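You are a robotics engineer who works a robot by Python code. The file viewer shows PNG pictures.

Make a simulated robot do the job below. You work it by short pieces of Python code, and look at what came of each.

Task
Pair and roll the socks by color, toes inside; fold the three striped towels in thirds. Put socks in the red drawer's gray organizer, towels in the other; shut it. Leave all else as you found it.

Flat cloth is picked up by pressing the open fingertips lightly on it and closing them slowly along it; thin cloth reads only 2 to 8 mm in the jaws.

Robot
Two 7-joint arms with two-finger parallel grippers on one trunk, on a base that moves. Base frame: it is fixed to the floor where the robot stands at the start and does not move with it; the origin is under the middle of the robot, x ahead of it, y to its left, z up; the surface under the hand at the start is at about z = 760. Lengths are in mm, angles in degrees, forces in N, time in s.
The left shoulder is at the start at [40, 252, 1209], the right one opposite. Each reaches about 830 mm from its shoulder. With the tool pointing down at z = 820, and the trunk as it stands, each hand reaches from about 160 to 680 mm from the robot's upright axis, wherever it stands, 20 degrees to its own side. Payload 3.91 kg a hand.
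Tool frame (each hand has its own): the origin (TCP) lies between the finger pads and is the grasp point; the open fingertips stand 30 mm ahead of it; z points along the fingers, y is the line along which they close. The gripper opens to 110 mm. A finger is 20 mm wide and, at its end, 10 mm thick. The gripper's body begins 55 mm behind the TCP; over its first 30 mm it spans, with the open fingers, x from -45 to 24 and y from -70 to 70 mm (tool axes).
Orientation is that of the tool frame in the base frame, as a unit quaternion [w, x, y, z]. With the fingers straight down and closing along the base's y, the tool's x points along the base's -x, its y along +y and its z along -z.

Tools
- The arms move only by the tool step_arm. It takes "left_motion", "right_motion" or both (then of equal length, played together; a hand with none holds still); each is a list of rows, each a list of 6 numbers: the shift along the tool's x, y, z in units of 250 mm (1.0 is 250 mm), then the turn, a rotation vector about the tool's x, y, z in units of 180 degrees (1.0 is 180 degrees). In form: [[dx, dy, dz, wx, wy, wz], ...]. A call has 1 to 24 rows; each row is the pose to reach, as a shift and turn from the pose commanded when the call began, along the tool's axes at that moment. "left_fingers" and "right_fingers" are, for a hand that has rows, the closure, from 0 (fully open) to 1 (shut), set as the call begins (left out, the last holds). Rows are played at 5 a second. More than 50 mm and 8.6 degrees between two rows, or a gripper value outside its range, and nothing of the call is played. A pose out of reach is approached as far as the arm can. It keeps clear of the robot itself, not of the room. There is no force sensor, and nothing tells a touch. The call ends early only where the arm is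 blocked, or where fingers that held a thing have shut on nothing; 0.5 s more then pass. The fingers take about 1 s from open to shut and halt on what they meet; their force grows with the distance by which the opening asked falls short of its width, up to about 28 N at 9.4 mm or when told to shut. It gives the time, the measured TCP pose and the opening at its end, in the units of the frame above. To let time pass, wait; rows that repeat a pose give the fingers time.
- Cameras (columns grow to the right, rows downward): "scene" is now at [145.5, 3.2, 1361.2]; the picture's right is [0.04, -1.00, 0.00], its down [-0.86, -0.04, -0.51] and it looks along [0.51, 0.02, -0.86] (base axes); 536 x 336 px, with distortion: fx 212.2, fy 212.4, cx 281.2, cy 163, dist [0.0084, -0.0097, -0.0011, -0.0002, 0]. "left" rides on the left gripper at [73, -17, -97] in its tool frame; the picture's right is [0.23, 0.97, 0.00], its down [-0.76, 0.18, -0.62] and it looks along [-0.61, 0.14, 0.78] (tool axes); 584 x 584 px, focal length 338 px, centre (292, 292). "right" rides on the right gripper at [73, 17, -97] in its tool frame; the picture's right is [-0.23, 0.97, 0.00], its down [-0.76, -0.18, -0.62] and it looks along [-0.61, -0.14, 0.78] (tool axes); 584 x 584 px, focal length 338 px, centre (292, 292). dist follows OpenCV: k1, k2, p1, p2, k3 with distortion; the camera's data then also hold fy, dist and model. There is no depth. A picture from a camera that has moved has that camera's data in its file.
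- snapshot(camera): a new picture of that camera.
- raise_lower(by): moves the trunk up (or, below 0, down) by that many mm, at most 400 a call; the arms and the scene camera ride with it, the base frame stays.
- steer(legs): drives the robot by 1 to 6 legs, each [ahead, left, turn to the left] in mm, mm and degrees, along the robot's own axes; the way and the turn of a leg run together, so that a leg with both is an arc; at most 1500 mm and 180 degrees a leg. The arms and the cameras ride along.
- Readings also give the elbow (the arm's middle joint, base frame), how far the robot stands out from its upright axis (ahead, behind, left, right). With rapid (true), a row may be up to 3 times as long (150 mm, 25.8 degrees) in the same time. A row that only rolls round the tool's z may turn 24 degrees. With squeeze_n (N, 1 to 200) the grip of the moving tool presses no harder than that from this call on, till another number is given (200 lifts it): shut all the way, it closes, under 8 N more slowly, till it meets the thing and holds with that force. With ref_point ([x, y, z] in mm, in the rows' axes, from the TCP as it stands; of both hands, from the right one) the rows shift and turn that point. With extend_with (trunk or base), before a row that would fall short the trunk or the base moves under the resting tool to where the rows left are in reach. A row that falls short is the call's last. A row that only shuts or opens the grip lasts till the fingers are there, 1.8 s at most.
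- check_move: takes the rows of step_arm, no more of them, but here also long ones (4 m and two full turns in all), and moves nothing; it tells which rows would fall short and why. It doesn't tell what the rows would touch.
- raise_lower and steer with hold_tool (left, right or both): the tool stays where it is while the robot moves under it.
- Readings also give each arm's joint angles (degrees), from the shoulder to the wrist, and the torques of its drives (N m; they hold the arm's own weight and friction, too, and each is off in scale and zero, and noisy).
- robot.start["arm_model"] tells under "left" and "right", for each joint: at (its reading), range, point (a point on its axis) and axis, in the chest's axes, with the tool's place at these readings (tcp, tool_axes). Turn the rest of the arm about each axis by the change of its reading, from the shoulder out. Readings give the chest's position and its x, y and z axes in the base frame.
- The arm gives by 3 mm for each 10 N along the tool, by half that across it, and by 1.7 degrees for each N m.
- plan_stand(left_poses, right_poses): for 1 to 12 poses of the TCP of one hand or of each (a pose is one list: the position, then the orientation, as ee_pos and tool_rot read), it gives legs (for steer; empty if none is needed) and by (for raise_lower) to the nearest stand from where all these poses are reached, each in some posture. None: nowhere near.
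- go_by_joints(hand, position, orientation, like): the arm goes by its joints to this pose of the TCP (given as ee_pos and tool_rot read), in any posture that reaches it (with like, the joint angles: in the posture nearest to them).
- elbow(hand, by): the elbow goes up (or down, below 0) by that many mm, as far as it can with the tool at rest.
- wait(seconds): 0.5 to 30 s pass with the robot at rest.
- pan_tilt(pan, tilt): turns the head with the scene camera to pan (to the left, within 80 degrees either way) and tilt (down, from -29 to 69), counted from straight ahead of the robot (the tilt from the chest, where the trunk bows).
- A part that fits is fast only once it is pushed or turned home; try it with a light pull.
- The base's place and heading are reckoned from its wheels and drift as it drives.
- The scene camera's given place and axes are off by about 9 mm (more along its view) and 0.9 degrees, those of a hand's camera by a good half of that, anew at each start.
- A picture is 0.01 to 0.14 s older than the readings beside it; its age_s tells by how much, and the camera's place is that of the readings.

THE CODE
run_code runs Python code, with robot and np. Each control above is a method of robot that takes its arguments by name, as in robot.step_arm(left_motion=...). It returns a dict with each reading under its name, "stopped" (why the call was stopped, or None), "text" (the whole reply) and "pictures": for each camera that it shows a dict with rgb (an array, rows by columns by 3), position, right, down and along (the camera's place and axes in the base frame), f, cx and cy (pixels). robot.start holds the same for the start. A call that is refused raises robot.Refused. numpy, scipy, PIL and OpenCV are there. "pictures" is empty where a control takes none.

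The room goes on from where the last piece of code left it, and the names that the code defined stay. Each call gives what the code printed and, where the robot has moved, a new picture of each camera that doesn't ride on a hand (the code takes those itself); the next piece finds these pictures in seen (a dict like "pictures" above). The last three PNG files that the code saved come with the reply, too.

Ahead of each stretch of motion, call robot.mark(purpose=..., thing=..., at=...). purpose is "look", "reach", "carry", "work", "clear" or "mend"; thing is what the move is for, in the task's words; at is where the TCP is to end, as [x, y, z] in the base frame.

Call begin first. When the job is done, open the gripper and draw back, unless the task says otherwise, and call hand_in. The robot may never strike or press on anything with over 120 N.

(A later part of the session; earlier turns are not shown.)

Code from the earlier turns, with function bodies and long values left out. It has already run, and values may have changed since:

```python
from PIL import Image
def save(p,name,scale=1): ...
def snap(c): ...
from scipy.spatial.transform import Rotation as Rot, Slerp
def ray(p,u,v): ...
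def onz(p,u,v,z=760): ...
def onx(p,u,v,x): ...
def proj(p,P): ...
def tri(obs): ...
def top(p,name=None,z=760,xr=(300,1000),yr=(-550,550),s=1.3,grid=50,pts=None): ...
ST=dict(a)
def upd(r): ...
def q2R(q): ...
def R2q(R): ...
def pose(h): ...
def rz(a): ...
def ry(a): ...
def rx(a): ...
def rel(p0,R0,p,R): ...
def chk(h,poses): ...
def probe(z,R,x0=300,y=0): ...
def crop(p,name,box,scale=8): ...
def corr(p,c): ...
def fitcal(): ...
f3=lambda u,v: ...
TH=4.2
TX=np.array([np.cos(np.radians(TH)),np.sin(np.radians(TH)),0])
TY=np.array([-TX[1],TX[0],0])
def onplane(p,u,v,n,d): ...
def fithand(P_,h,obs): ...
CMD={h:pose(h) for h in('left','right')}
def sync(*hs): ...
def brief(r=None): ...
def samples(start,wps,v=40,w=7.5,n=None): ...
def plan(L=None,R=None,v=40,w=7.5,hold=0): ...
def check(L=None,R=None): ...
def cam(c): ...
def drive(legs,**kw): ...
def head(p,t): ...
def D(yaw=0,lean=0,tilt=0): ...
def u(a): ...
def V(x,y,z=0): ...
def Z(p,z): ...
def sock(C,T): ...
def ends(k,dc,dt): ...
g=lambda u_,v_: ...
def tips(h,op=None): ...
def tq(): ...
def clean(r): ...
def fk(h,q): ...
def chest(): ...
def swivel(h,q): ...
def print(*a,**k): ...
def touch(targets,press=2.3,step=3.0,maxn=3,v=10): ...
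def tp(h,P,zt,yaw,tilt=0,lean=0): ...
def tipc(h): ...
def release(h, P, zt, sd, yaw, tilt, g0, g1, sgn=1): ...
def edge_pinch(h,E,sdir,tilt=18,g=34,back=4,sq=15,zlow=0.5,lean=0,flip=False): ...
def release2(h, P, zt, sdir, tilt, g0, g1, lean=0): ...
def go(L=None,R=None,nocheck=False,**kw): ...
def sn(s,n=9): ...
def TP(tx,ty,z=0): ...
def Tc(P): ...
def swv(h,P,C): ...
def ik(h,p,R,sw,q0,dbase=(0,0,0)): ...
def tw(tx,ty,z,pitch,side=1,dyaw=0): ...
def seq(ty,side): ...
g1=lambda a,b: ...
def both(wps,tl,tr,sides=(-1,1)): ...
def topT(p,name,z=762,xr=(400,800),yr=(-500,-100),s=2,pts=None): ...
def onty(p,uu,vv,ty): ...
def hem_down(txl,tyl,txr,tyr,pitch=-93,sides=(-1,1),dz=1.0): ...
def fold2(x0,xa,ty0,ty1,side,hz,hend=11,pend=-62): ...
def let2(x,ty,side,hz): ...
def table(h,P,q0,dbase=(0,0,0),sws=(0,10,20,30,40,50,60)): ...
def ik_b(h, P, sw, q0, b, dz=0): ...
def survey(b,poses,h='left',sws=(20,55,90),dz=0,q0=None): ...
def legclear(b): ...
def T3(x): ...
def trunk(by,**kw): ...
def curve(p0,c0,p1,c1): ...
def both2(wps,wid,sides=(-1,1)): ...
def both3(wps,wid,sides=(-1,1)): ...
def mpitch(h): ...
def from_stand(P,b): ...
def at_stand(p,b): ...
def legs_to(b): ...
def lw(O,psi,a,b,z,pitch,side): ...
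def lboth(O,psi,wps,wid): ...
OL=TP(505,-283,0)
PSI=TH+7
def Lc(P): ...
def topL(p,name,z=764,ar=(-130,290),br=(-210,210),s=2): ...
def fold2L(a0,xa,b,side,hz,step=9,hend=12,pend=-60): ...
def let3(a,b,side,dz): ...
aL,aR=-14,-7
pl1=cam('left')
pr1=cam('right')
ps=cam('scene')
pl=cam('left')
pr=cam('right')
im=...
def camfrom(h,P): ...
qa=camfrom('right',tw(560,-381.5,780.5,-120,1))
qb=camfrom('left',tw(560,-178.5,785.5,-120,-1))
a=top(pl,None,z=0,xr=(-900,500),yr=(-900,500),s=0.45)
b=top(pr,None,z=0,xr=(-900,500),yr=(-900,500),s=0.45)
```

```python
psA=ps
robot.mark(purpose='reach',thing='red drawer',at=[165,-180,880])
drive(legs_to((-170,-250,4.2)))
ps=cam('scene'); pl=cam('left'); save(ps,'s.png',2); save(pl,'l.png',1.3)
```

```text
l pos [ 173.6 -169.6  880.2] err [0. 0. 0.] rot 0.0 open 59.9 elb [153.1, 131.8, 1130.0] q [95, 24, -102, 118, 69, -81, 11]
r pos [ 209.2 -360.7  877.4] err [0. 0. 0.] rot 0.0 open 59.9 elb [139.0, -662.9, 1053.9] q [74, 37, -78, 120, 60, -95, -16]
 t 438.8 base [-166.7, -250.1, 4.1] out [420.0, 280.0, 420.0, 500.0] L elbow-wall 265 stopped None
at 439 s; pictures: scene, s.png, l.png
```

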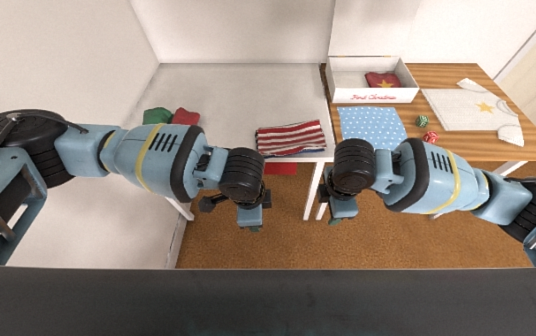

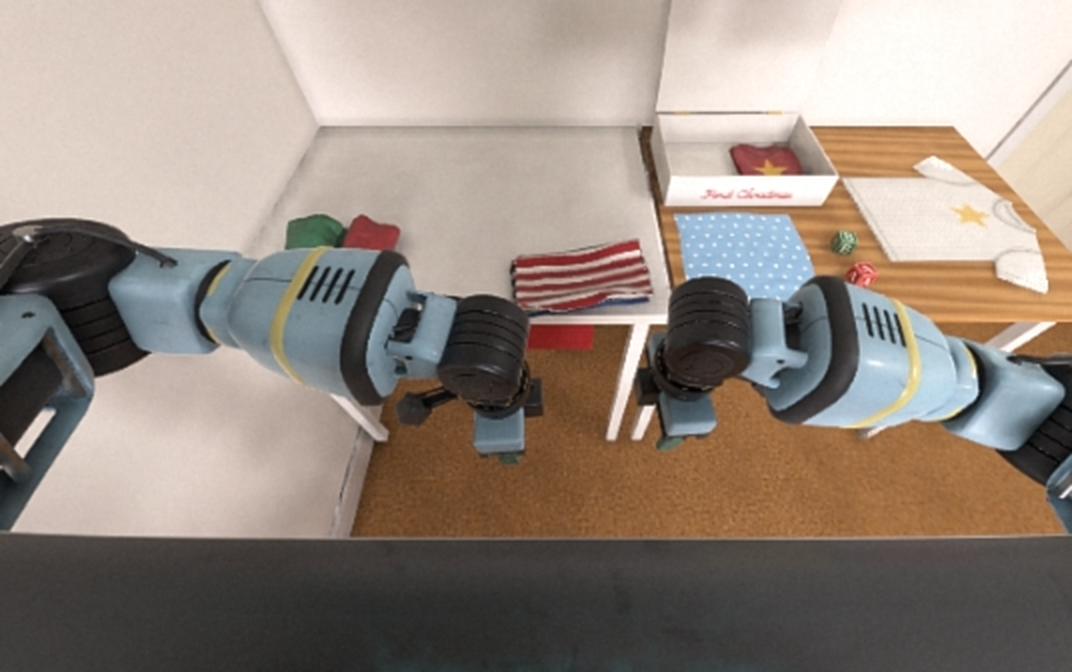

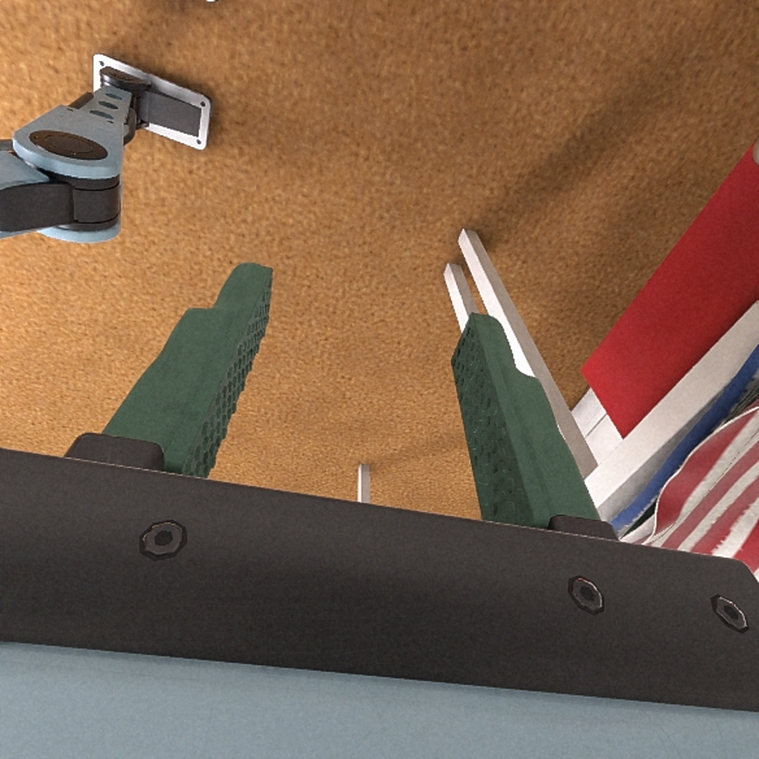

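```python
P,e=tri([(psA,296,246.5),(ps,296,174.5),(pl,*g(582,371))]); print('front bottom right',Tc(P).round(0),e)
for z in(680,700): print([Tc(onz(psA,*uv,z)).round(0) for uv in((186,251.3),(207,252.3),(229,253.2))])
robot.mark(purpose='reach',thing='red drawer',at=TP(300,-35,765).tolist())
go([tw(270,-90,800,-60,-1),tw(325,-35,742,-40,-1)],None,lf=50,v=35,w=8)
ps=cam('scene'); pl=cam('left'); save(ps,'s.png',2); save(pl,'l.png',1.3)
```

```text
front bottom right [ 435. -313.  618.] [3.2, 2.0, 2.4]
[array([392.,  31., 680.]), array([393., -34., 680.]), array([ 393., -102.,  680.])]
[array([388.,  22., 700.]), array([389., -41., 700.]), array([ 389., -107.,  700.])]
l pos [304.2 -12.8 761.5] err [ 0.4 -0.   0.2] rot 0.2 open 50.0 elb [78.3, 208.0, 1070.8] q [81, 39, -116, 103, -5, -62, 23]
r pos [ 209.5 -360.9  877.1] err [ 0.3 -0.2 -0.3] rot 0.0 open 59.9 elb [139.0, -662.9, 1053.9] q [74, 37, -78, 120, 60, -95, -16]
 t 440.9 base [-167.1, -250.1, 4.1] out [540.0, 280.0, 520.0, 500.0] L elbow-wall 183 stopped None
at 441 s; pictures: scene, s.png, l.png
```

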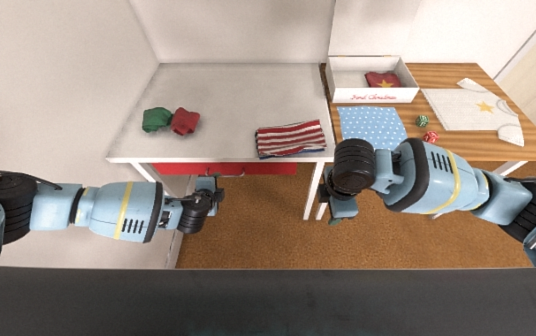

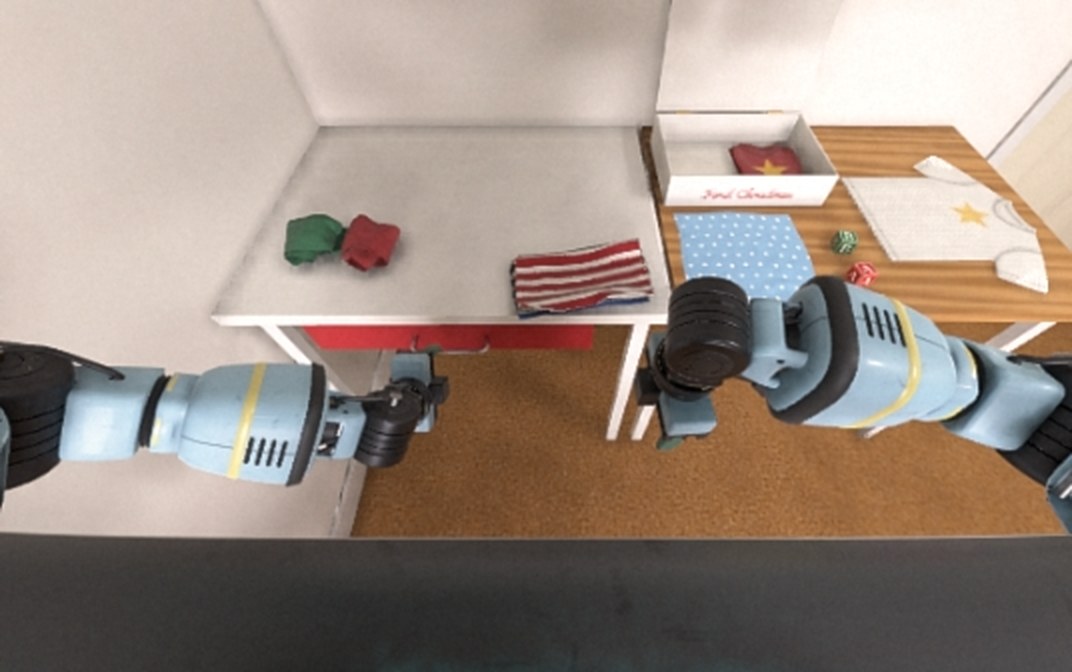

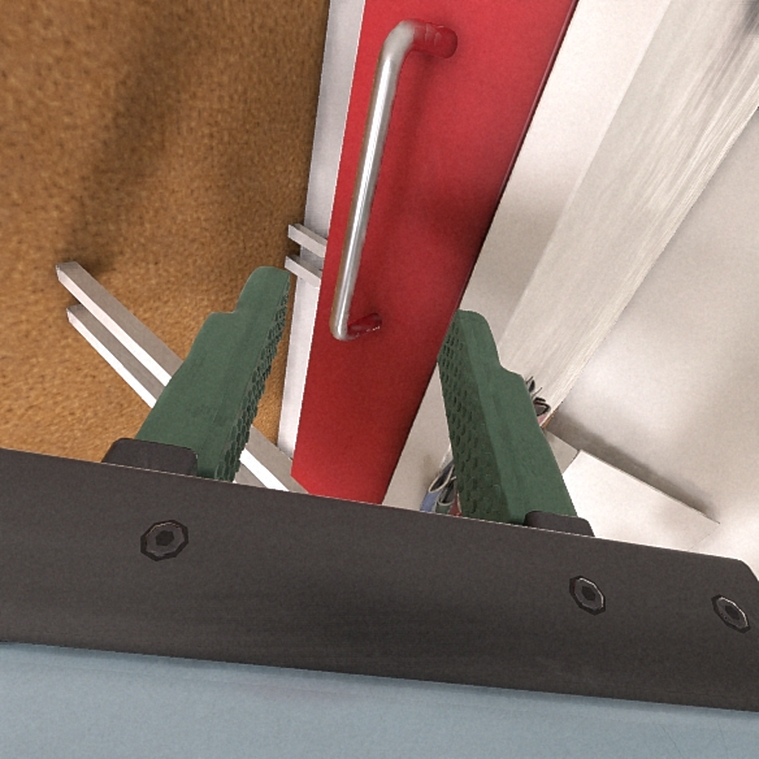

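```python
crop(ps,'s.png',(190,155,260,190),12)
for nm,o in dict(Lbend=[(pl,*g(396,40)),(ps,206.3,175.5),(psA,186,251)],Rbend=[(pl,*g(339,331)),(ps,242.5,175.3),(psA,229,253)],Lfoot=[(pl,*g(447,42)),(ps,208.7,168)],Rfoot=[(pl,*g(375,323)),(ps,243.5,168)]).items():
    P,e=tri(o); print(nm,Tc(P).round(0),e)
    if len(o)==3:
        P,e=tri(o[:2]); print('   2',Tc(P).round(0),e)
for uv in((578,0),(480,250),(385,500)): print('top of front',Tc(onplane(pl,*g(*uv),TX,430)).round(0))
for uv in((365,0),(328,240),(293,475)): print('bottom of front',Tc(onplane(pl,*g(*uv),TX,430)).round(0))
for uv in((668,0),(505,325)): print('table under edge',Tc(onplane(pl,*g(*uv),TX,414)).round(0))
for uv in((759,105),(545,420)): print('table top edge',Tc(onz(pl,*g(*uv),760)).round(0))
```

```text
Lbend [392.  33. 677.] [2.5, 3.6, 1.9]
   2 [386.  33. 683.] [2.2, 2.2]
Rbend [ 393. -102.  679.] [0.6, 1.4, 1.2]
   2 [ 391. -102.  680.] [0.6, 0.6]
Lfoot [427.  35. 676.] [0.2, 0.2]
Rfoot [ 421. -104.  683.] [0.5, 0.5]
top of front [430.  58. 724.]
top of front [430. -38. 725.]
top of front [ 430. -244.  730.]
bottom of front [430.  41. 623.]
bottom of front [430. -78. 626.]
bottom of front [ 430. -310.  634.]
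table under edge [414.  61. 758.]
table under edge [414. -58. 758.]
table top edge [988.  70. 760.]
table top edge [ 952. -446.  760.]
at 441 s; pictures: s.png
```

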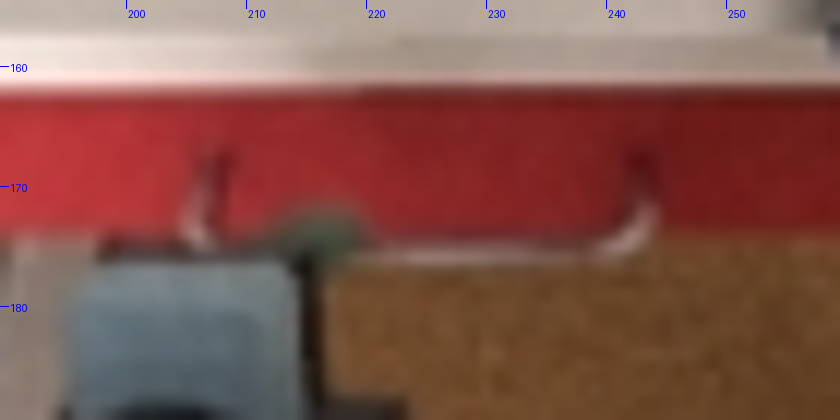

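```python
pl0=pl
robot.mark(purpose='reach',thing='red drawer',at=TP(381,-35,688).tolist())
go([tw(368,-35,699,-38,-1)],None,lf=34,v=25,quiet=True)
pl=cam('left'); save(pl,'l.png',1.3); brief()
```

```text
l pos [347.1  -9.5 716.9] err [ 1.1  0.2 -0.6] rot 0.3 open 33.8 elb [85.9, 177.1, 1043.0] q [76, 33, -114, 86, -9, -54, 26]
r pos [ 209.6 -360.7  877. ] err [ 0.4  0.  -0.4] rot 0.0 open 59.9 elb [139.0, -662.9, 1053.9] q [74, 37, -78, 120, 60, -95, -16]
 t 441.8 base [-167.1, -250.1, 4.1] out [570.0, 280.0, 490.0, 500.0] L elbow-wall 215 stopped None
at 442 s; pictures: scene, l.png
```

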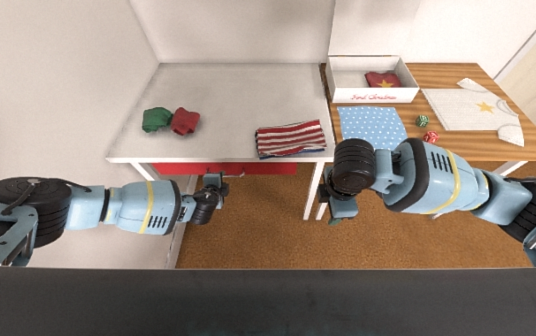

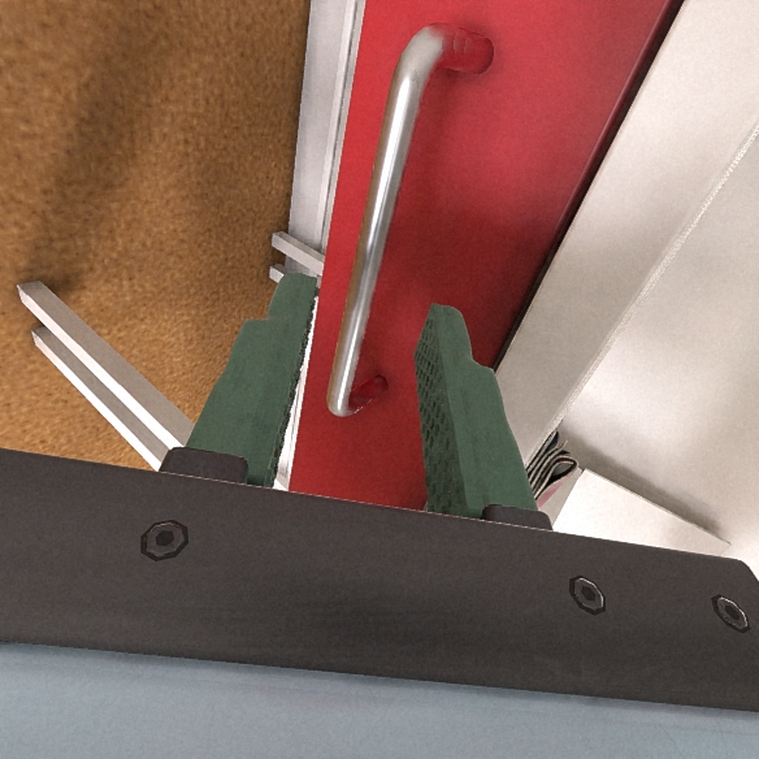

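```python
def barplane(p,a,b):
    o,d1=ray(p,*g(*a)); _,d2=ray(p,*g(*b)); n=np.cross(d1,d2); return o,n/np.linalg.norm(n)
o1,n1=barplane(pl0,(385,95),(343,305)); o2,n2=barplane(pl,(402,120),(342,385))
Pb=np.linalg.solve(np.array([n1,n2,TY]),[n1@o1,n2@o2,-35]); print('bar by planes',Tc(Pb).round(1))
for nm,o in dict(Lfoot=[(pl0,*g(447,42)),(pl,*g(480,55))],Rfoot=[(pl0,*g(375,323)),(pl,*g(380,385))],Lb=[(pl0,*g(396,40)),(pl,*g(420,50))],Rb=[(pl0,*g(339,331)),(pl,*g(339,407))]).items():
    P,e=tri(o); print(nm,Tc(P).round(0),e)
Pb=np.linalg.solve(np.array([TX,n2,TY]),[390,n2@o2,-35]); print('bar at 390',Tc(Pb).round(1))
d=V(0,0,0)+TX*np.cos(np.radians(38))-V(0,0,np.sin(np.radians(38)))
Pt=Tc(Pb+18*d); print(Pt)
```

```text
bar by planes [387.6 -35.  681.2]
Lfoot [418.  35. 682.] [0.4, 0.4]
Rfoot [ 428. -109.  679.] [0.2, 0.2]
Lb [383.  31. 683.] [0.2, 0.2]
Rb [ 390. -100.  682.] [0.2, 0.2]
bar at 390 [390.  -35.  679.6]
[404.18419356 -35.         668.49756021]
at 442 s; pictures: none, as the robot has not moved
```

```python
ps=cam('scene')
gimg=ps['rgb'].astype(float).mean(2)
# far edge of the table top and its front lower edge against the red front
red=ps['rgb'].astype(float); redness=red[...,0]-red[...,1]
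pts=[]
for uu in list(range(158,200,3))+list(range(232,254,3))+list(range(272,294,3)):
    col=redness[158:169,uu]; th=(col[:2].mean()+col[-3:].mean())/2; i=np.argmax(col>th); vv=158+i-1+(th-col[i-1])/(col[i]-col[i-1]); pts.append(Tc(onz(ps,uu,vv,730)))
pts=np.array(pts); k=np.polyfit(pts[:,1],pts[:,0],1); print('edge slope deg',np.degrees(np.arctan(-k[0])),'TX',k[1],np.abs(np.polyval(k,pts[:,1])-pts[:,0]).max())
go([tw(401,-35,670.7,-38,-1)],None,v=14,quiet=True)
go([CMD['left']],None,lf=0,squeeze_n=200,hold=1)
pl=cam('left'); save(pl,'l.png',1.3); print(ST['left_joint torques'])
```

```text
edge slope deg 0.16898417418739156 TX 417.6517541726335 1.3486999557190416
l pos [379.4  -6.8 689.2] err [0.5 0.5 0. ] rot 0.7 open 9.8 elb [95.0, 147.9, 1029.1] q [75, 27, -115, 73, -9, -46, 29]
r pos [ 209.4 -360.7  877. ] err [ 0.2  0.  -0.4] rot 0.0 open 59.9 elb [139.0, -662.9, 1053.9] q [74, 37, -78, 120, 60, -95, -16]
 t 444.0 base [-167.1, -250.1, 4.1] out [600.0, 280.0, 460.0, 500.0] L elbow-wall 244 stopped None
[20.66, 2.83, 3.75, 0.12, -0.67, -0.47, -0.58]
at 444 s; pictures: scene, l.png
```

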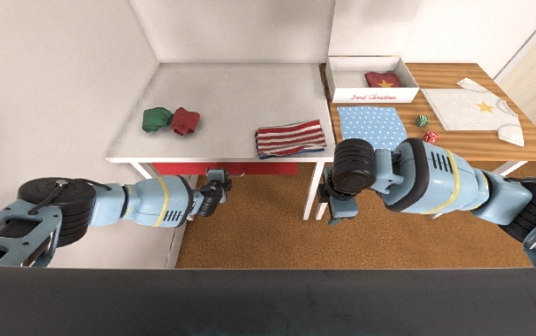

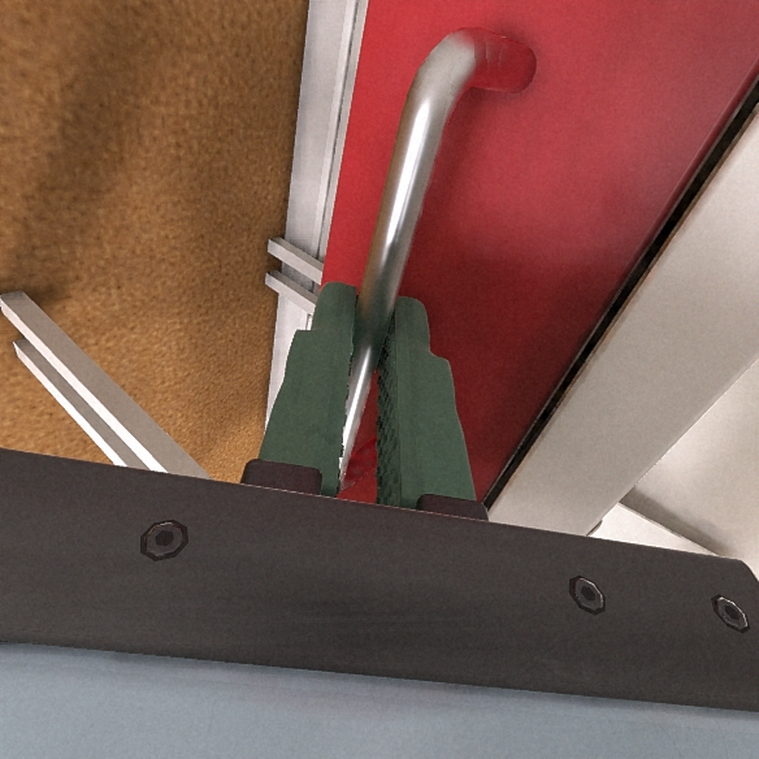

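```python
robot.mark(purpose='work',thing='red drawer',at=(CMD['left'][0]-200*TX).tolist())
P0,R0=CMD['left']; PH0=P0.copy()
go([(P0-12*TX,R0),(P0-200*TX,R0)],None,v=16)
print(ST['left_joint torques'])
ps=cam('scene'); pl=cam('left'); save(ps,'s.png',2); save(pl,'l.png',1.3)
```

```text
l pos [190.3 -21.  690.6] err [10.9  0.9  1.4] rot 1.2 open 9.8 elb [30.0, 202.0, 1005.9] q [64, 39, -119, 104, -25, -74, 33]
r pos [ 210.5 -360.9  876.6] err [ 1.3 -0.2 -0.8] rot 0.1 open 59.9 elb [139.0, -662.9, 1052.9] q [74, 37, -78, 120, 60, -95, -16]
 t 447.1 base [-167.1, -250.1, 4.1] out [420.0, 280.0, 520.0, 500.0] L elbow-wall 186 stopped None
[1.5, 5.08, -2.38, 5.13, 0.61, 0.14, -0.54]
at 447 s; pictures: scene, s.png, l.png
```

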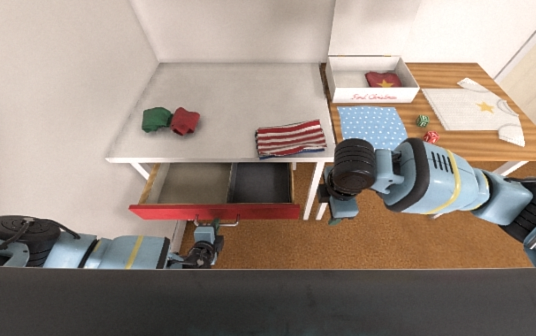

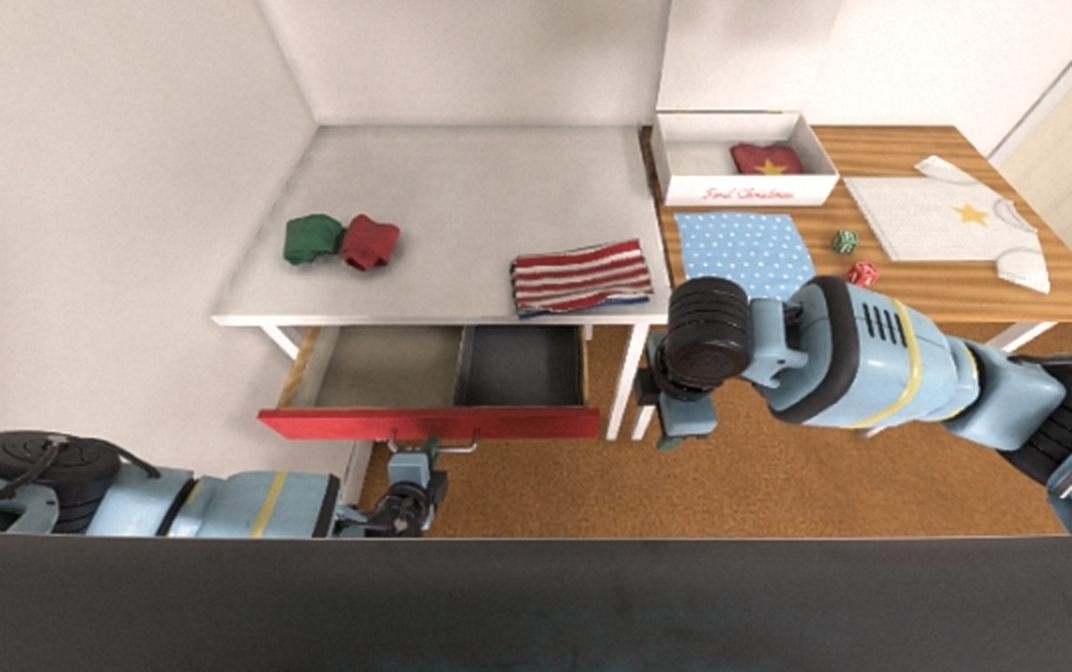

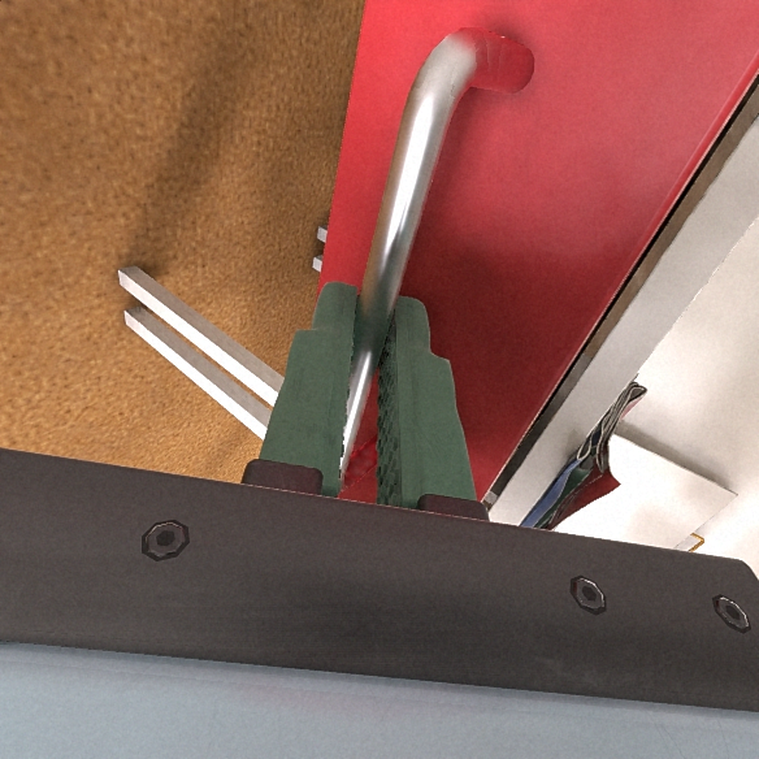

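```python
crop(ps,'s.png',(120,150,310,230),6)
p_a=pose('left')[0].copy()
go([(P0-206*TX,R0)],None,v=3,hold=1)
print('moved',(p_a-pose('left')[0])@TX,ST['left_joint torques'])
```

```text
l pos [184.8 -21.4 690.9] err [11.3  1.   1.7] rot 1.2 open 9.8 elb [27.9, 202.0, 1005.0] q [64, 39, -120, 104, -26, -74, 33]
r pos [ 210.5 -360.9  876.3] err [ 1.3 -0.2 -1.1] rot 0.1 open 59.9 elb [139.0, -662.9, 1052.9] q [74, 37, -78, 120, 60, -95, -16]
 t 447.9 base [-167.0, -250.1, 4.1] out [420.0, 280.0, 520.0, 500.0] L elbow-wall 186 stopped None
moved 5.514524903585572 [0.53, 4.74, -3.14, 4.39, 0.68, 0.18, -0.45]
at 448 s; pictures: scene, s.png
```

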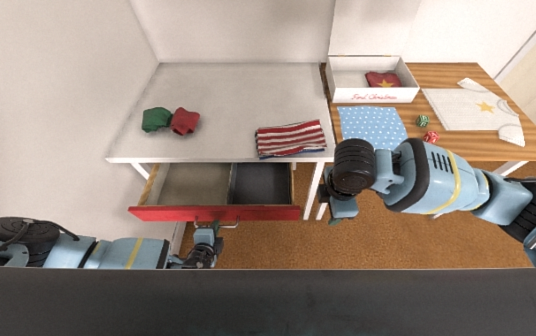

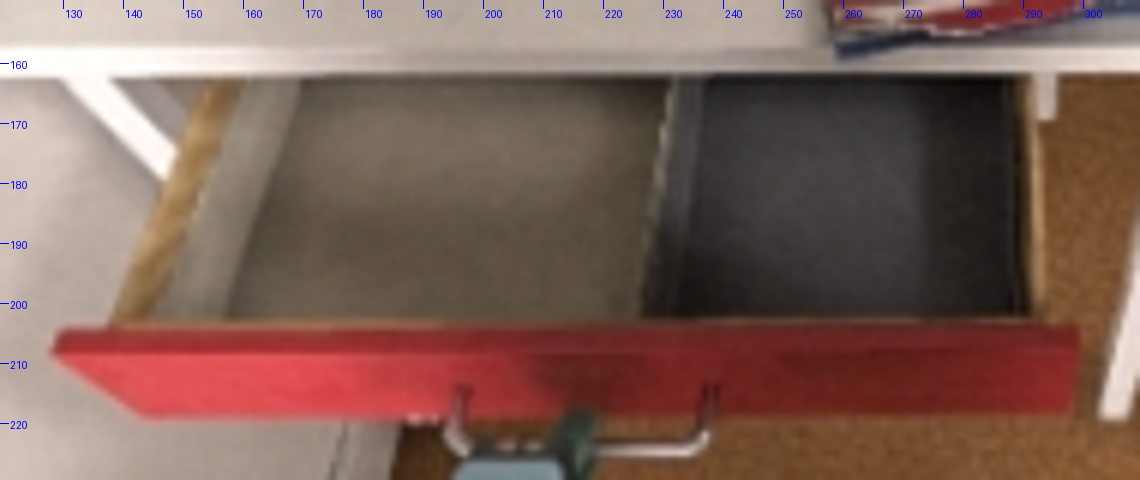

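```python
robot.mark(purpose='work',thing='red drawer',at=(P0-290*TX).tolist())
go([(P0-254*TX,R0)],None,v=12)
if (pose('left')[0]-CMD['left'][0])@TX<14:
    go([(P0-300*TX,R0)],None,v=12)
print('out',(P0-pose('left')[0])@TX,ST['left_joint torques'])
ps=cam('scene'); save(ps,'s.png',2); crop(ps,'c.png',(100,150,320,270),5)
```

```text
l pos [136.7 -24.6 691.1] err [11.1  1.3  1.9] rot 1.3 open 9.8 elb [11.1, 205.9, 994.8] q [60, 40, -122, 108, -30, -80, 34]
r pos [ 210.4 -360.9  876.4] err [ 1.2 -0.2 -1. ] rot 0.1 open 59.9 elb [139.1, -663.0, 1054.0] q [74, 37, -78, 120, 60, -95, -16]
 t 449.0 base [-167.1, -250.1, 4.1] out [420.0, 280.0, 520.0, 500.0] L elbow-wall 180 stopped None
l pos [ 91.4 -28.  691.4] err [11.7  1.2  2.2] rot 1.5 open 9.8 elb [-6.1, 205.1, 984.0] q [56, 40, -124, 110, -34, -86, 35]
r pos [ 210.2 -360.9  876.4] err [ 1.  -0.2 -1. ] rot 0.1 open 59.9 elb [139.1, -663.0, 1054.0] q [74, 37, -78, 120, 60, -95, -16]
 t 450.2 base [-167.1, -250.1, 4.1] out [420.0, 280.0, 520.0, 500.0] L elbow-wall 180 stopped None
out 288.2558036930565 [-4.33, 4.9, -3.99, 4.89, 0.89, 0.83, -0.45]
at 450 s; pictures: scene, s.png, c.png
```

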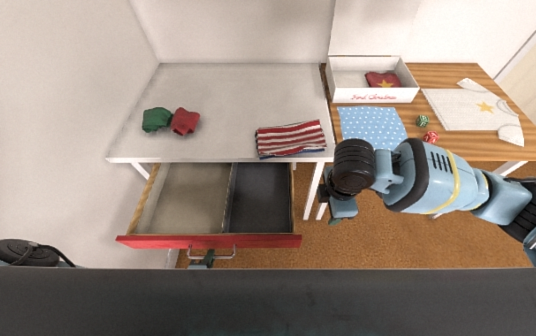

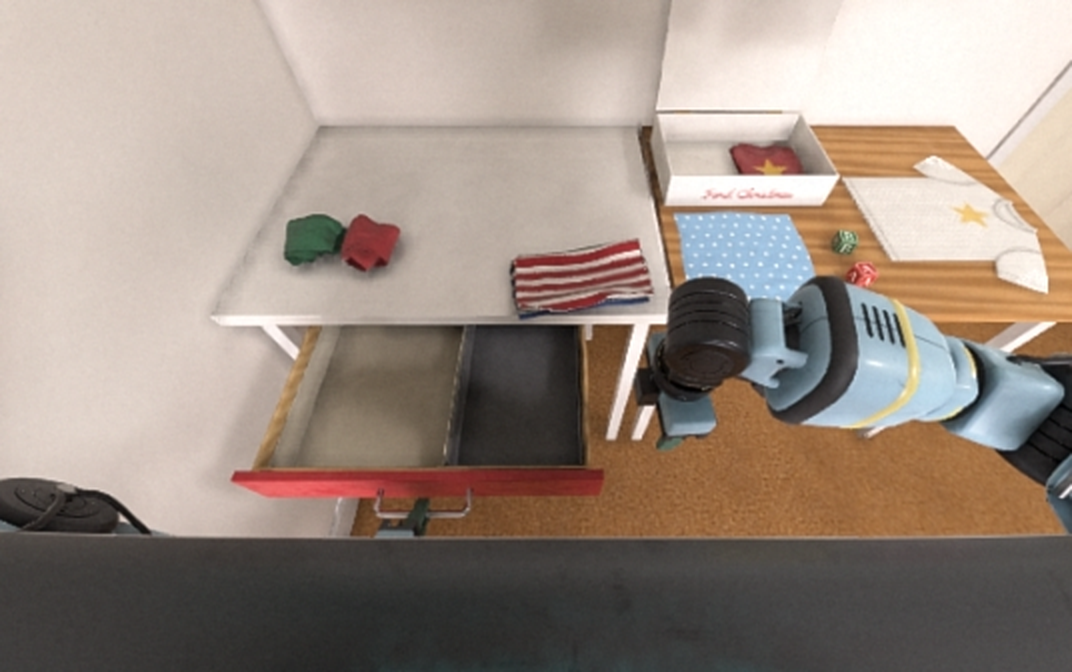

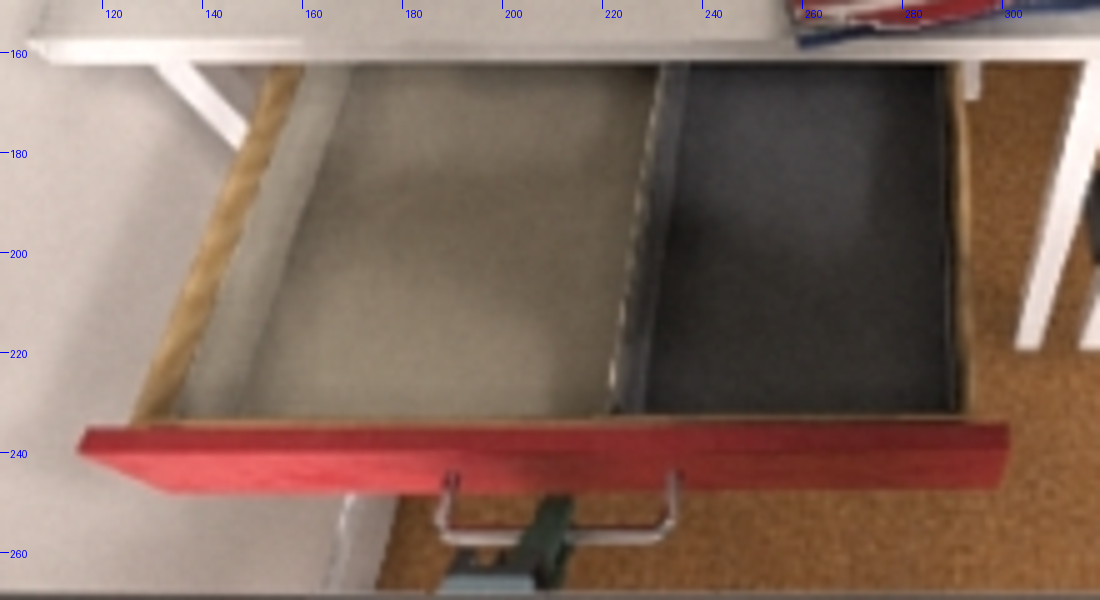

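```python
psB=ps
robot.mark(purpose='clear',thing='red drawer',at=TP(150,-20,880).tolist())
go([(P0-289*TX,R0)],None,v=11,quiet=True)
zt=R0.apply([0,0,1])
go([(P0-289*TX,R0),(P0-289*TX-38*zt,R0),(P0-322*TX+V(0,0,85),R0*Rot.identity()),tw(170,-20,850,-65,-1)],None,lf=36,v=25)
ps=cam('scene'); pl=cam('left'); save(ps,'s.png',2); save(pl,'l.png',1.3)
```

```text
l pos [158.8  -8.5 877. ] err [ 0.4 -0.1 -0.2] rot 0.2 open 35.8 elb [19.0, 279.0, 1122.0] q [85, 58, -103, 140, 30, -80, 2]
r pos [ 209.6 -361.   876.9] err [ 0.4 -0.3 -0.5] rot 0.0 open 59.9 elb [139.1, -663.0, 1054.0] q [74, 37, -78, 120, 60, -95, -16]
 t 454.0 base [-165.3, -254.0, 4.2] out [420.0, 280.0, 580.0, 500.0] L elbow-wall 108 stopped None
at 454 s; pictures: scene, s.png, l.png
```

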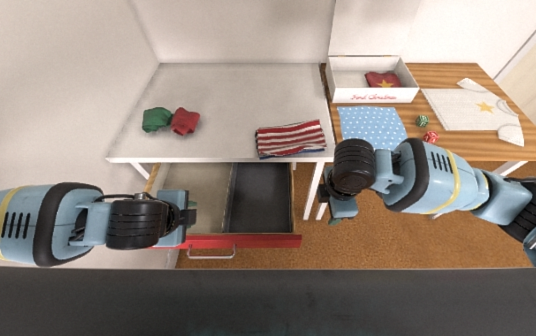

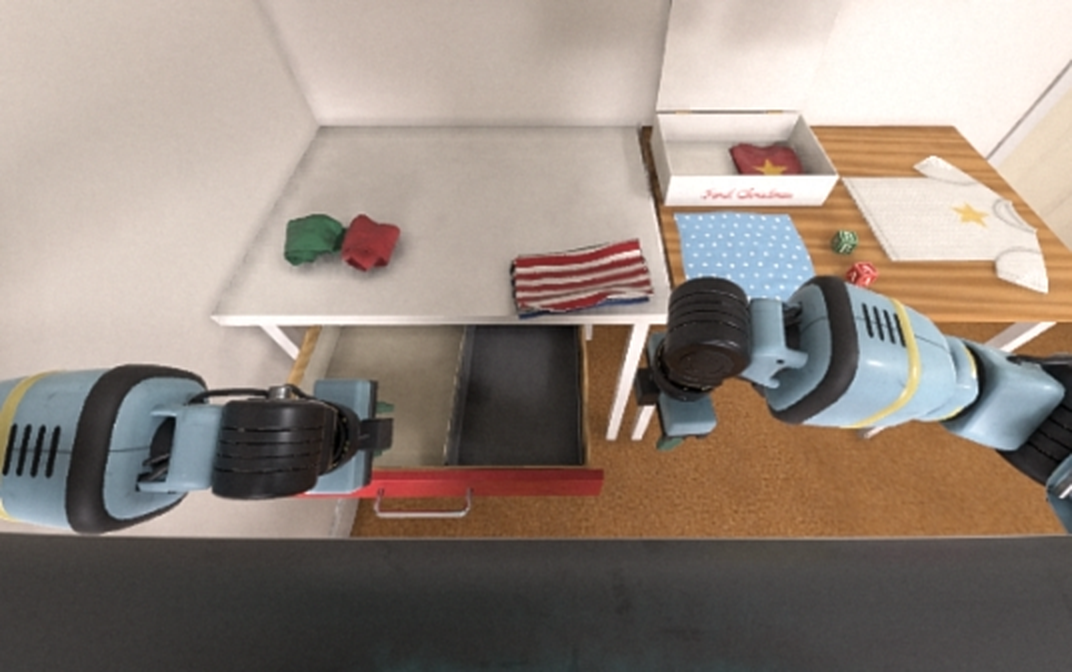

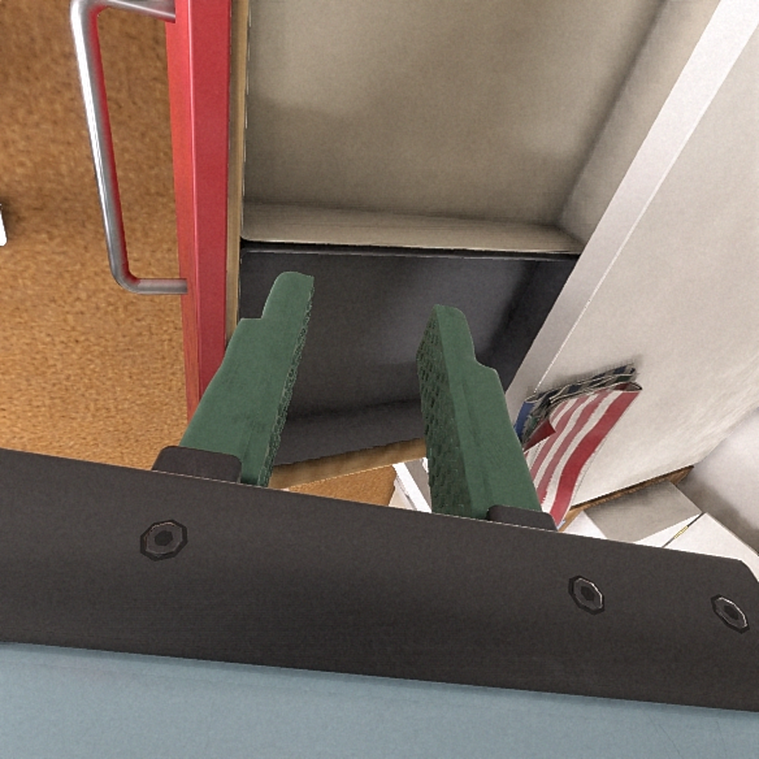

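```python
def plane_of(p,a,b):
    o,d1=ray(p,*a); _,d2=ray(p,*b); n=np.cross(d1,d2); return o,n/np.linalg.norm(n)
def line_at(A,B,txs=(200,400)):
    return [Tc(np.linalg.solve(np.array([A[1],B[1],TX]),[A[1]@A[0],B[1]@B[0],t])).round(0) for t in txs]
print('tan right wall top',line_at(plane_of(pl,g(243,238),g(583,252)),plane_of(psB,(221.5,231),(231.5,163))))
print('gray left wall top',line_at(plane_of(pl,g(243,250),g(578,259)),plane_of(psB,(223.5,231),(233.5,163))))
for z in(630,640):
    print(z,'tan floor right',[Tc(onz(pl,*g(*uv),z)).round(0) for uv in((247,205),(400,212),(558,222))],'back',Tc(onz(pl,*g(663,5),z)).round(0))
    print(z,'tan floor left',[Tc(onz(psB,*uv,z)).round(0) for uv in((147.5,231),(160,193),(170,163))])
    print(z,'gray floor left',[Tc(onz(psB,*uv,z)).round(0) for uv in((228.5,231),(233,193),(237.5,163))])
    print(z,'gray floor right',[Tc(onz(pl,*g(*uv),z)).round(0) for uv in((280,425),(420,400))])
for z in(680,695):
    print(z,'tan top left',[Tc(onz(psB,*uv,z)).round(0) for uv in((134,231),(160.5,163))],'gray top right',[Tc(onz(psB,*uv,z)).round(0) for uv in((290,231),(288,163))],[Tc(onz(pl,*g(*uv),z)).round(0) for uv in((275,464),(425,437))],'front',[Tc(onz(pl,*g(*uv),z)).round(0) for uv in((249,20),(243,235))])
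print('drawer side top',line_at(plane_of(pl,g(290,487),g(425,456)),plane_of(psB,(293.5,231),(291,163))))
print('red front top',[Tc(onz(pl,*g(*uv),727)).round(0) for uv in((190,20),(231,20),(192,380),(224,340))])
print('table edge',[Tc(onz(pl,*g(*uv),760)).round(0) for uv in((759,20),(520,415))],[Tc(onz(pl,*g(*uv),730)).round(0) for uv in((720,0),(505,395))])
crop(ps,'s.png',(125,90,225,150),10)
```

```text
tan right wall top [array([200., -62., 704.]), array([400., -59., 703.])]
gray left wall top [array([200., -68., 705.]), array([400., -67., 702.])]
630 tan floor right [array([181., -70., 630.]), array([307., -65., 630.]), array([495., -60., 630.])] back [492. 115. 630.]
630 tan floor left [array([194., 216., 630.]), array([341., 219., 630.]), array([483., 223., 630.])]
630 gray floor left [array([194., -66., 630.]), array([341., -63., 630.]), array([483., -64., 630.])]
630 gray floor right [array([ 229., -307.,  630.]), array([ 409., -298.,  630.])]
640 tan floor right [array([179., -67., 640.]), array([301., -61., 640.]), array([483., -57., 640.])] back [480. 113. 640.]
640 tan floor left [array([191., 209., 640.]), array([336., 213., 640.]), array([476., 216., 640.])]
640 gray floor left [array([191., -69., 640.]), array([336., -66., 640.]), array([476., -67., 640.])]
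640 gray floor right [array([ 225., -296.,  640.]), array([ 399., -287.,  640.])]
680 tan top left [array([179., 228., 680.]), array([448., 229., 680.])] gray top right [array([ 178., -279.,  680.]), array([ 448., -278.,  680.])] [array([ 211., -308.,  680.]), array([ 392., -310.,  680.])] front [array([166.,  36., 680.]), array([169., -71., 680.])]
695 tan top left [array([174., 218., 695.]), array([438., 218., 695.])] gray top right [array([ 173., -278.,  695.]), array([ 438., -277.,  695.])] [array([ 205., -288.,  695.]), array([ 376., -290.,  695.])] front [array([163.,  37., 695.]), array([165., -64., 695.])]
drawer side top [array([ 200., -287.,  725.]), array([ 400., -287.,  721.])]
red front top [array([135.,  34., 727.]), array([149.,  37., 727.]), array([ 132., -146.,  727.]), array([ 150., -117.,  727.])]
table edge [array([412.,  99., 760.]), array([ 414., -198.,  760.])] [array([415., 106., 730.]), array([ 420., -200.,  730.])]
at 454 s; pictures: s.png
```

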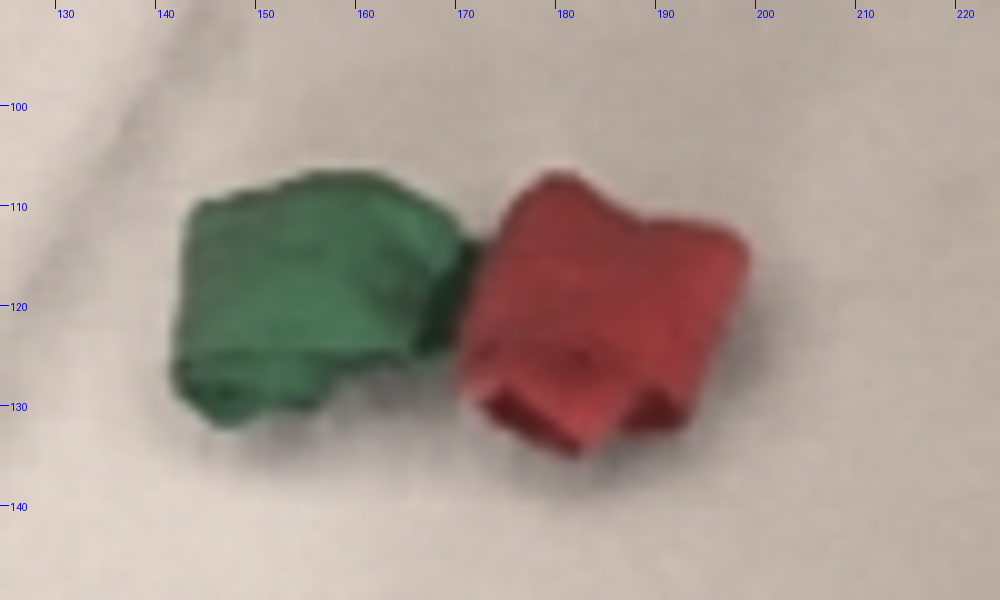

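```python
def dn(tx,ty,z,yaw=0,lean=0,tilt=0):
    R=D(TH+yaw,lean,tilt); return (TP(tx,ty,z)-30*R.apply([0,0,1]),R)
SP=dict(green=dn(600,250,762),red=dn(590,130,762),far=dn(358,-190,640),near=dn(232,-165,640))
qs=[54,17,-21,75,26,-103,16]
import itertools
for b in itertools.product((-40,-10),(-200,-150,-100),(-20,-10,4)):
    s=''
    for nm,P in SP.items():
        r=[ik_b('left',P,sw,qs,b) for sw in(35,70)]
        s+=' |%s %s q2 %d/%d q4 %d q6 %d/%d w %d/%d'%(nm,'X' if r[0][1]>1 else '',r[0][0][1],r[1][0][1],r[0][0][3],r[0][0][5],r[1][0][5],385-r[0][2]@TY,385-r[1][2]@TY)
    print(b,s)
```

```text
(-40, -200, -20)  |green  q2 44/57 q4 48 q6 -89/-78 w 204/162 |red  q2 37/55 q4 67 q6 -96/-81 w 232/171 |far  q2 21/33 q4 91 q6 -87/-72 w 309/291 |near  q2 29/36 q4 109 q6 -86/-73 w 251/270
(-40, -200, -10)  |green  q2 36/43 q4 28 q6 -81/-74 w 214/194 |red  q2 30/43 q4 54 q6 -91/-79 w 236/190 |far  q2 14/23 q4 82 q6 -85/-71 w 319/299 |near  q2 23/28 q4 103 q6 -87/-73 w 257/263
(-40, -200, 4)  |green X q2 21/21 q4 10 q6 -60/-60 w 234/234 |red X q2 11/11 q4 10 q6 -65/-65 w 290/290 |far  q2 2/6 q4 67 q6 -82/-69 w 343/321 |near  q2 14/16 q4 93 q6 -87/-72 w 271/263
(-40, -150, -20)  |green  q2 41/57 q4 58 q6 -92/-80 w 165/112 |red  q2 34/53 q4 71 q6 -97/-82 w 198/134 |far  q2 16/26 q4 85 q6 -86/-71 w 297/290 |near  q2 23/28 q4 103 q6 -87/-73 w 245/275
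(-40, -150, -10)  |green  q2 34/44 q4 43 q6 -87/-77 w 169/133 |red  q2 27/41 q4 58 q6 -92/-80 w 203/154 |far  q2 8/15 q4 75 q6 -84/-70 w 309/298 |near  q2 17/19 q4 97 q6 -87/-73 w 250/266
(-40, -150, 4)  |green X q2 17/17 q4 10 q6 -63/-63 w 206/206 |red  q2 5/7 q4 11 q6 -74/-71 w 264/262 |far  q2 -5/-2 q4 58 q6 -79/-68 w 336/322 |near  q2 7/7 q4 87 q6 -86/-72 w 262/263
(-40, -100, -20)  |green  q2 38/55 q4 65 q6 -95/-81 w 128/68 |red  q2 32/50 q4 74 q6 -98/-82 w 165/102 |far  q2 11/18 q4 77 q6 -84/-71 w 291/291 |near  q2 17/20 q4 96 q6 -87/-73 w 244/278
(-40, -100, -10)  |green  q2 31/44 q4 51 q6 -90/-78 w 132/87 |red  q2 24/37 q4 60 q6 -93/-80 w 172/123 |far  q2 1/6 q4 66 q6 -82/-69 w 305/299 |near  q2 10/11 q4 89 q6 -86/-72 w 247/268
(-40, -100, 4)  |green X q2 13/13 q4 10 q6 -65/-65 w 180/180 |red  q2 4/8 q4 22 q6 -78/-73 w 223/211 |far  q2 -14/-12 q4 46 q6 -75/-66 w 337/329 |near  q2 0/0 q4 79 q6 -85/-71 w 258/264
(-10, -200, -20)  |green  q2 42/59 q4 59 q6 -93/-80 w 195/140 |red  q2 36/56 q4 76 q6 -99/-83 w 225/154 |far  q2 22/34 q4 96 q6 -87/-72 w 299/288 |near  q2 30/35 q4 111 q6 -85/-73 w 246/281
(-10, -200, -10)  |green  q2 38/50 q4 47 q6 -88/-78 w 194/153 |red  q2 31/47 q4 65 q6 -95/-81 w 223/165 |far  q2 16/24 q4 87 q6 -86/-72 w 308/292 |near  q2 25/28 q4 106 q6 -87/-73 w 250/269
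(-10, -200, 4)  |green X q2 22/22 q4 10 q6 -64/-64 w 231/231 |red  q2 16/24 q4 39 q6 -85/-76 w 248/217 |far  q2 4/9 q4 74 q6 -84/-70 w 329/308 |near  q2 16/17 q4 97 q6 -87/-73 w 262/262
(-10, -150, -20)  |green  q2 39/58 q4 68 q6 -96/-81 w 157/93 |red  q2 34/55 q4 80 q6 -100/-83 w 189/117 |far  q2 18/27 q4 90 q6 -86/-72 w 288/287 |near  q2 24/26 q4 105 q6 -87/-73 w 244/287
(-10, -150, -10)  |green  q2 35/50 q4 57 q6 -92/-79 w 155/104 |red  q2 29/45 q4 69 q6 -96/-81 w 189/130 |far  q2 10/16 q4 81 q6 -85/-71 w 298/291 |near  q2 18/19 q4 100 q6 -87/-73 w 245/273
(-10, -150, 4)  |green  q2 18/22 q4 20 q6 -78/-73 w 191/181 |red  q2 14/22 q4 44 q6 -87/-77 w 215/180 |far  q2 -2/0 q4 66 q6 -82/-69 w 321/308 |near  q2 9/8 q4 91 q6 -87/-72 w 255/263
(-10, -100, -20)  |green  q2 37/57 q4 74 q6 -98/-82 w 120/51 |red  q2 32/53 q4 82 q6 -100/-83 w 155/85 |far  q2 12/19 q4 82 q6 -85/-71 w 283/288 |near  q2 17/18 q4 99 q6 -87/-73 w 244/289
(-10, -100, -10)  |green  q2 32/48 q4 63 q6 -94/-80 w 118/62 |red  q2 26/42 q4 71 q6 -97/-82 w 158/99 |far  q2 3/7 q4 72 q6 -83/-70 w 294/293 |near  q2 11/10 q4 92 q6 -87/-72 w 244/275
(-10, -100, 4)  |green  q2 17/24 q4 35 q6 -84/-76 w 145/118 |red  q2 11/19 q4 46 q6 -88/-78 w 185/150 |far  q2 -10/-8 q4 55 q6 -78/-67 w 319/312 |near  q2 1/0 q4 83 q6 -86/-71 w 252/265
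at 454 s; pictures: none, as the robot has not moved
```

```python
BS=(-40,-188,-17)
print('elbow at stand',385-at_stand(ST['left_elbow'],BS)@TY)
robot.mark(purpose='reach',thing='red socks',at=TP(560,125,880).tolist())
drive(legs_to(BS))
ps=cam('scene'); save(ps,'s.png',2); topT(ps,'t.png',z=780,xr=(420,720),yr=(40,390),s=3)
```

```text
elbow at stand 167.14062782315327
l pos [353.5 -85.1 876.6] err [0. 0. 0.] rot 0.0 open 35.8 elb [333.1, 234.0, 1122.0] q [85, 58, -104, 140, 30, -80, 2]
r pos [ 266.2 -430.2  876.7] err [0. 0. 0.] rot 0.0 open 59.9 elb [86.0, -683.0, 1054.0] q [74, 37, -78, 120, 60, -95, -16]
 t 455.9 base [-44.4, -184.3, -18.1] out [420.0, 280.0, 580.0, 500.0] L elbow-wall 176 stopped None
at 456 s; pictures: scene, s.png, t.png
```

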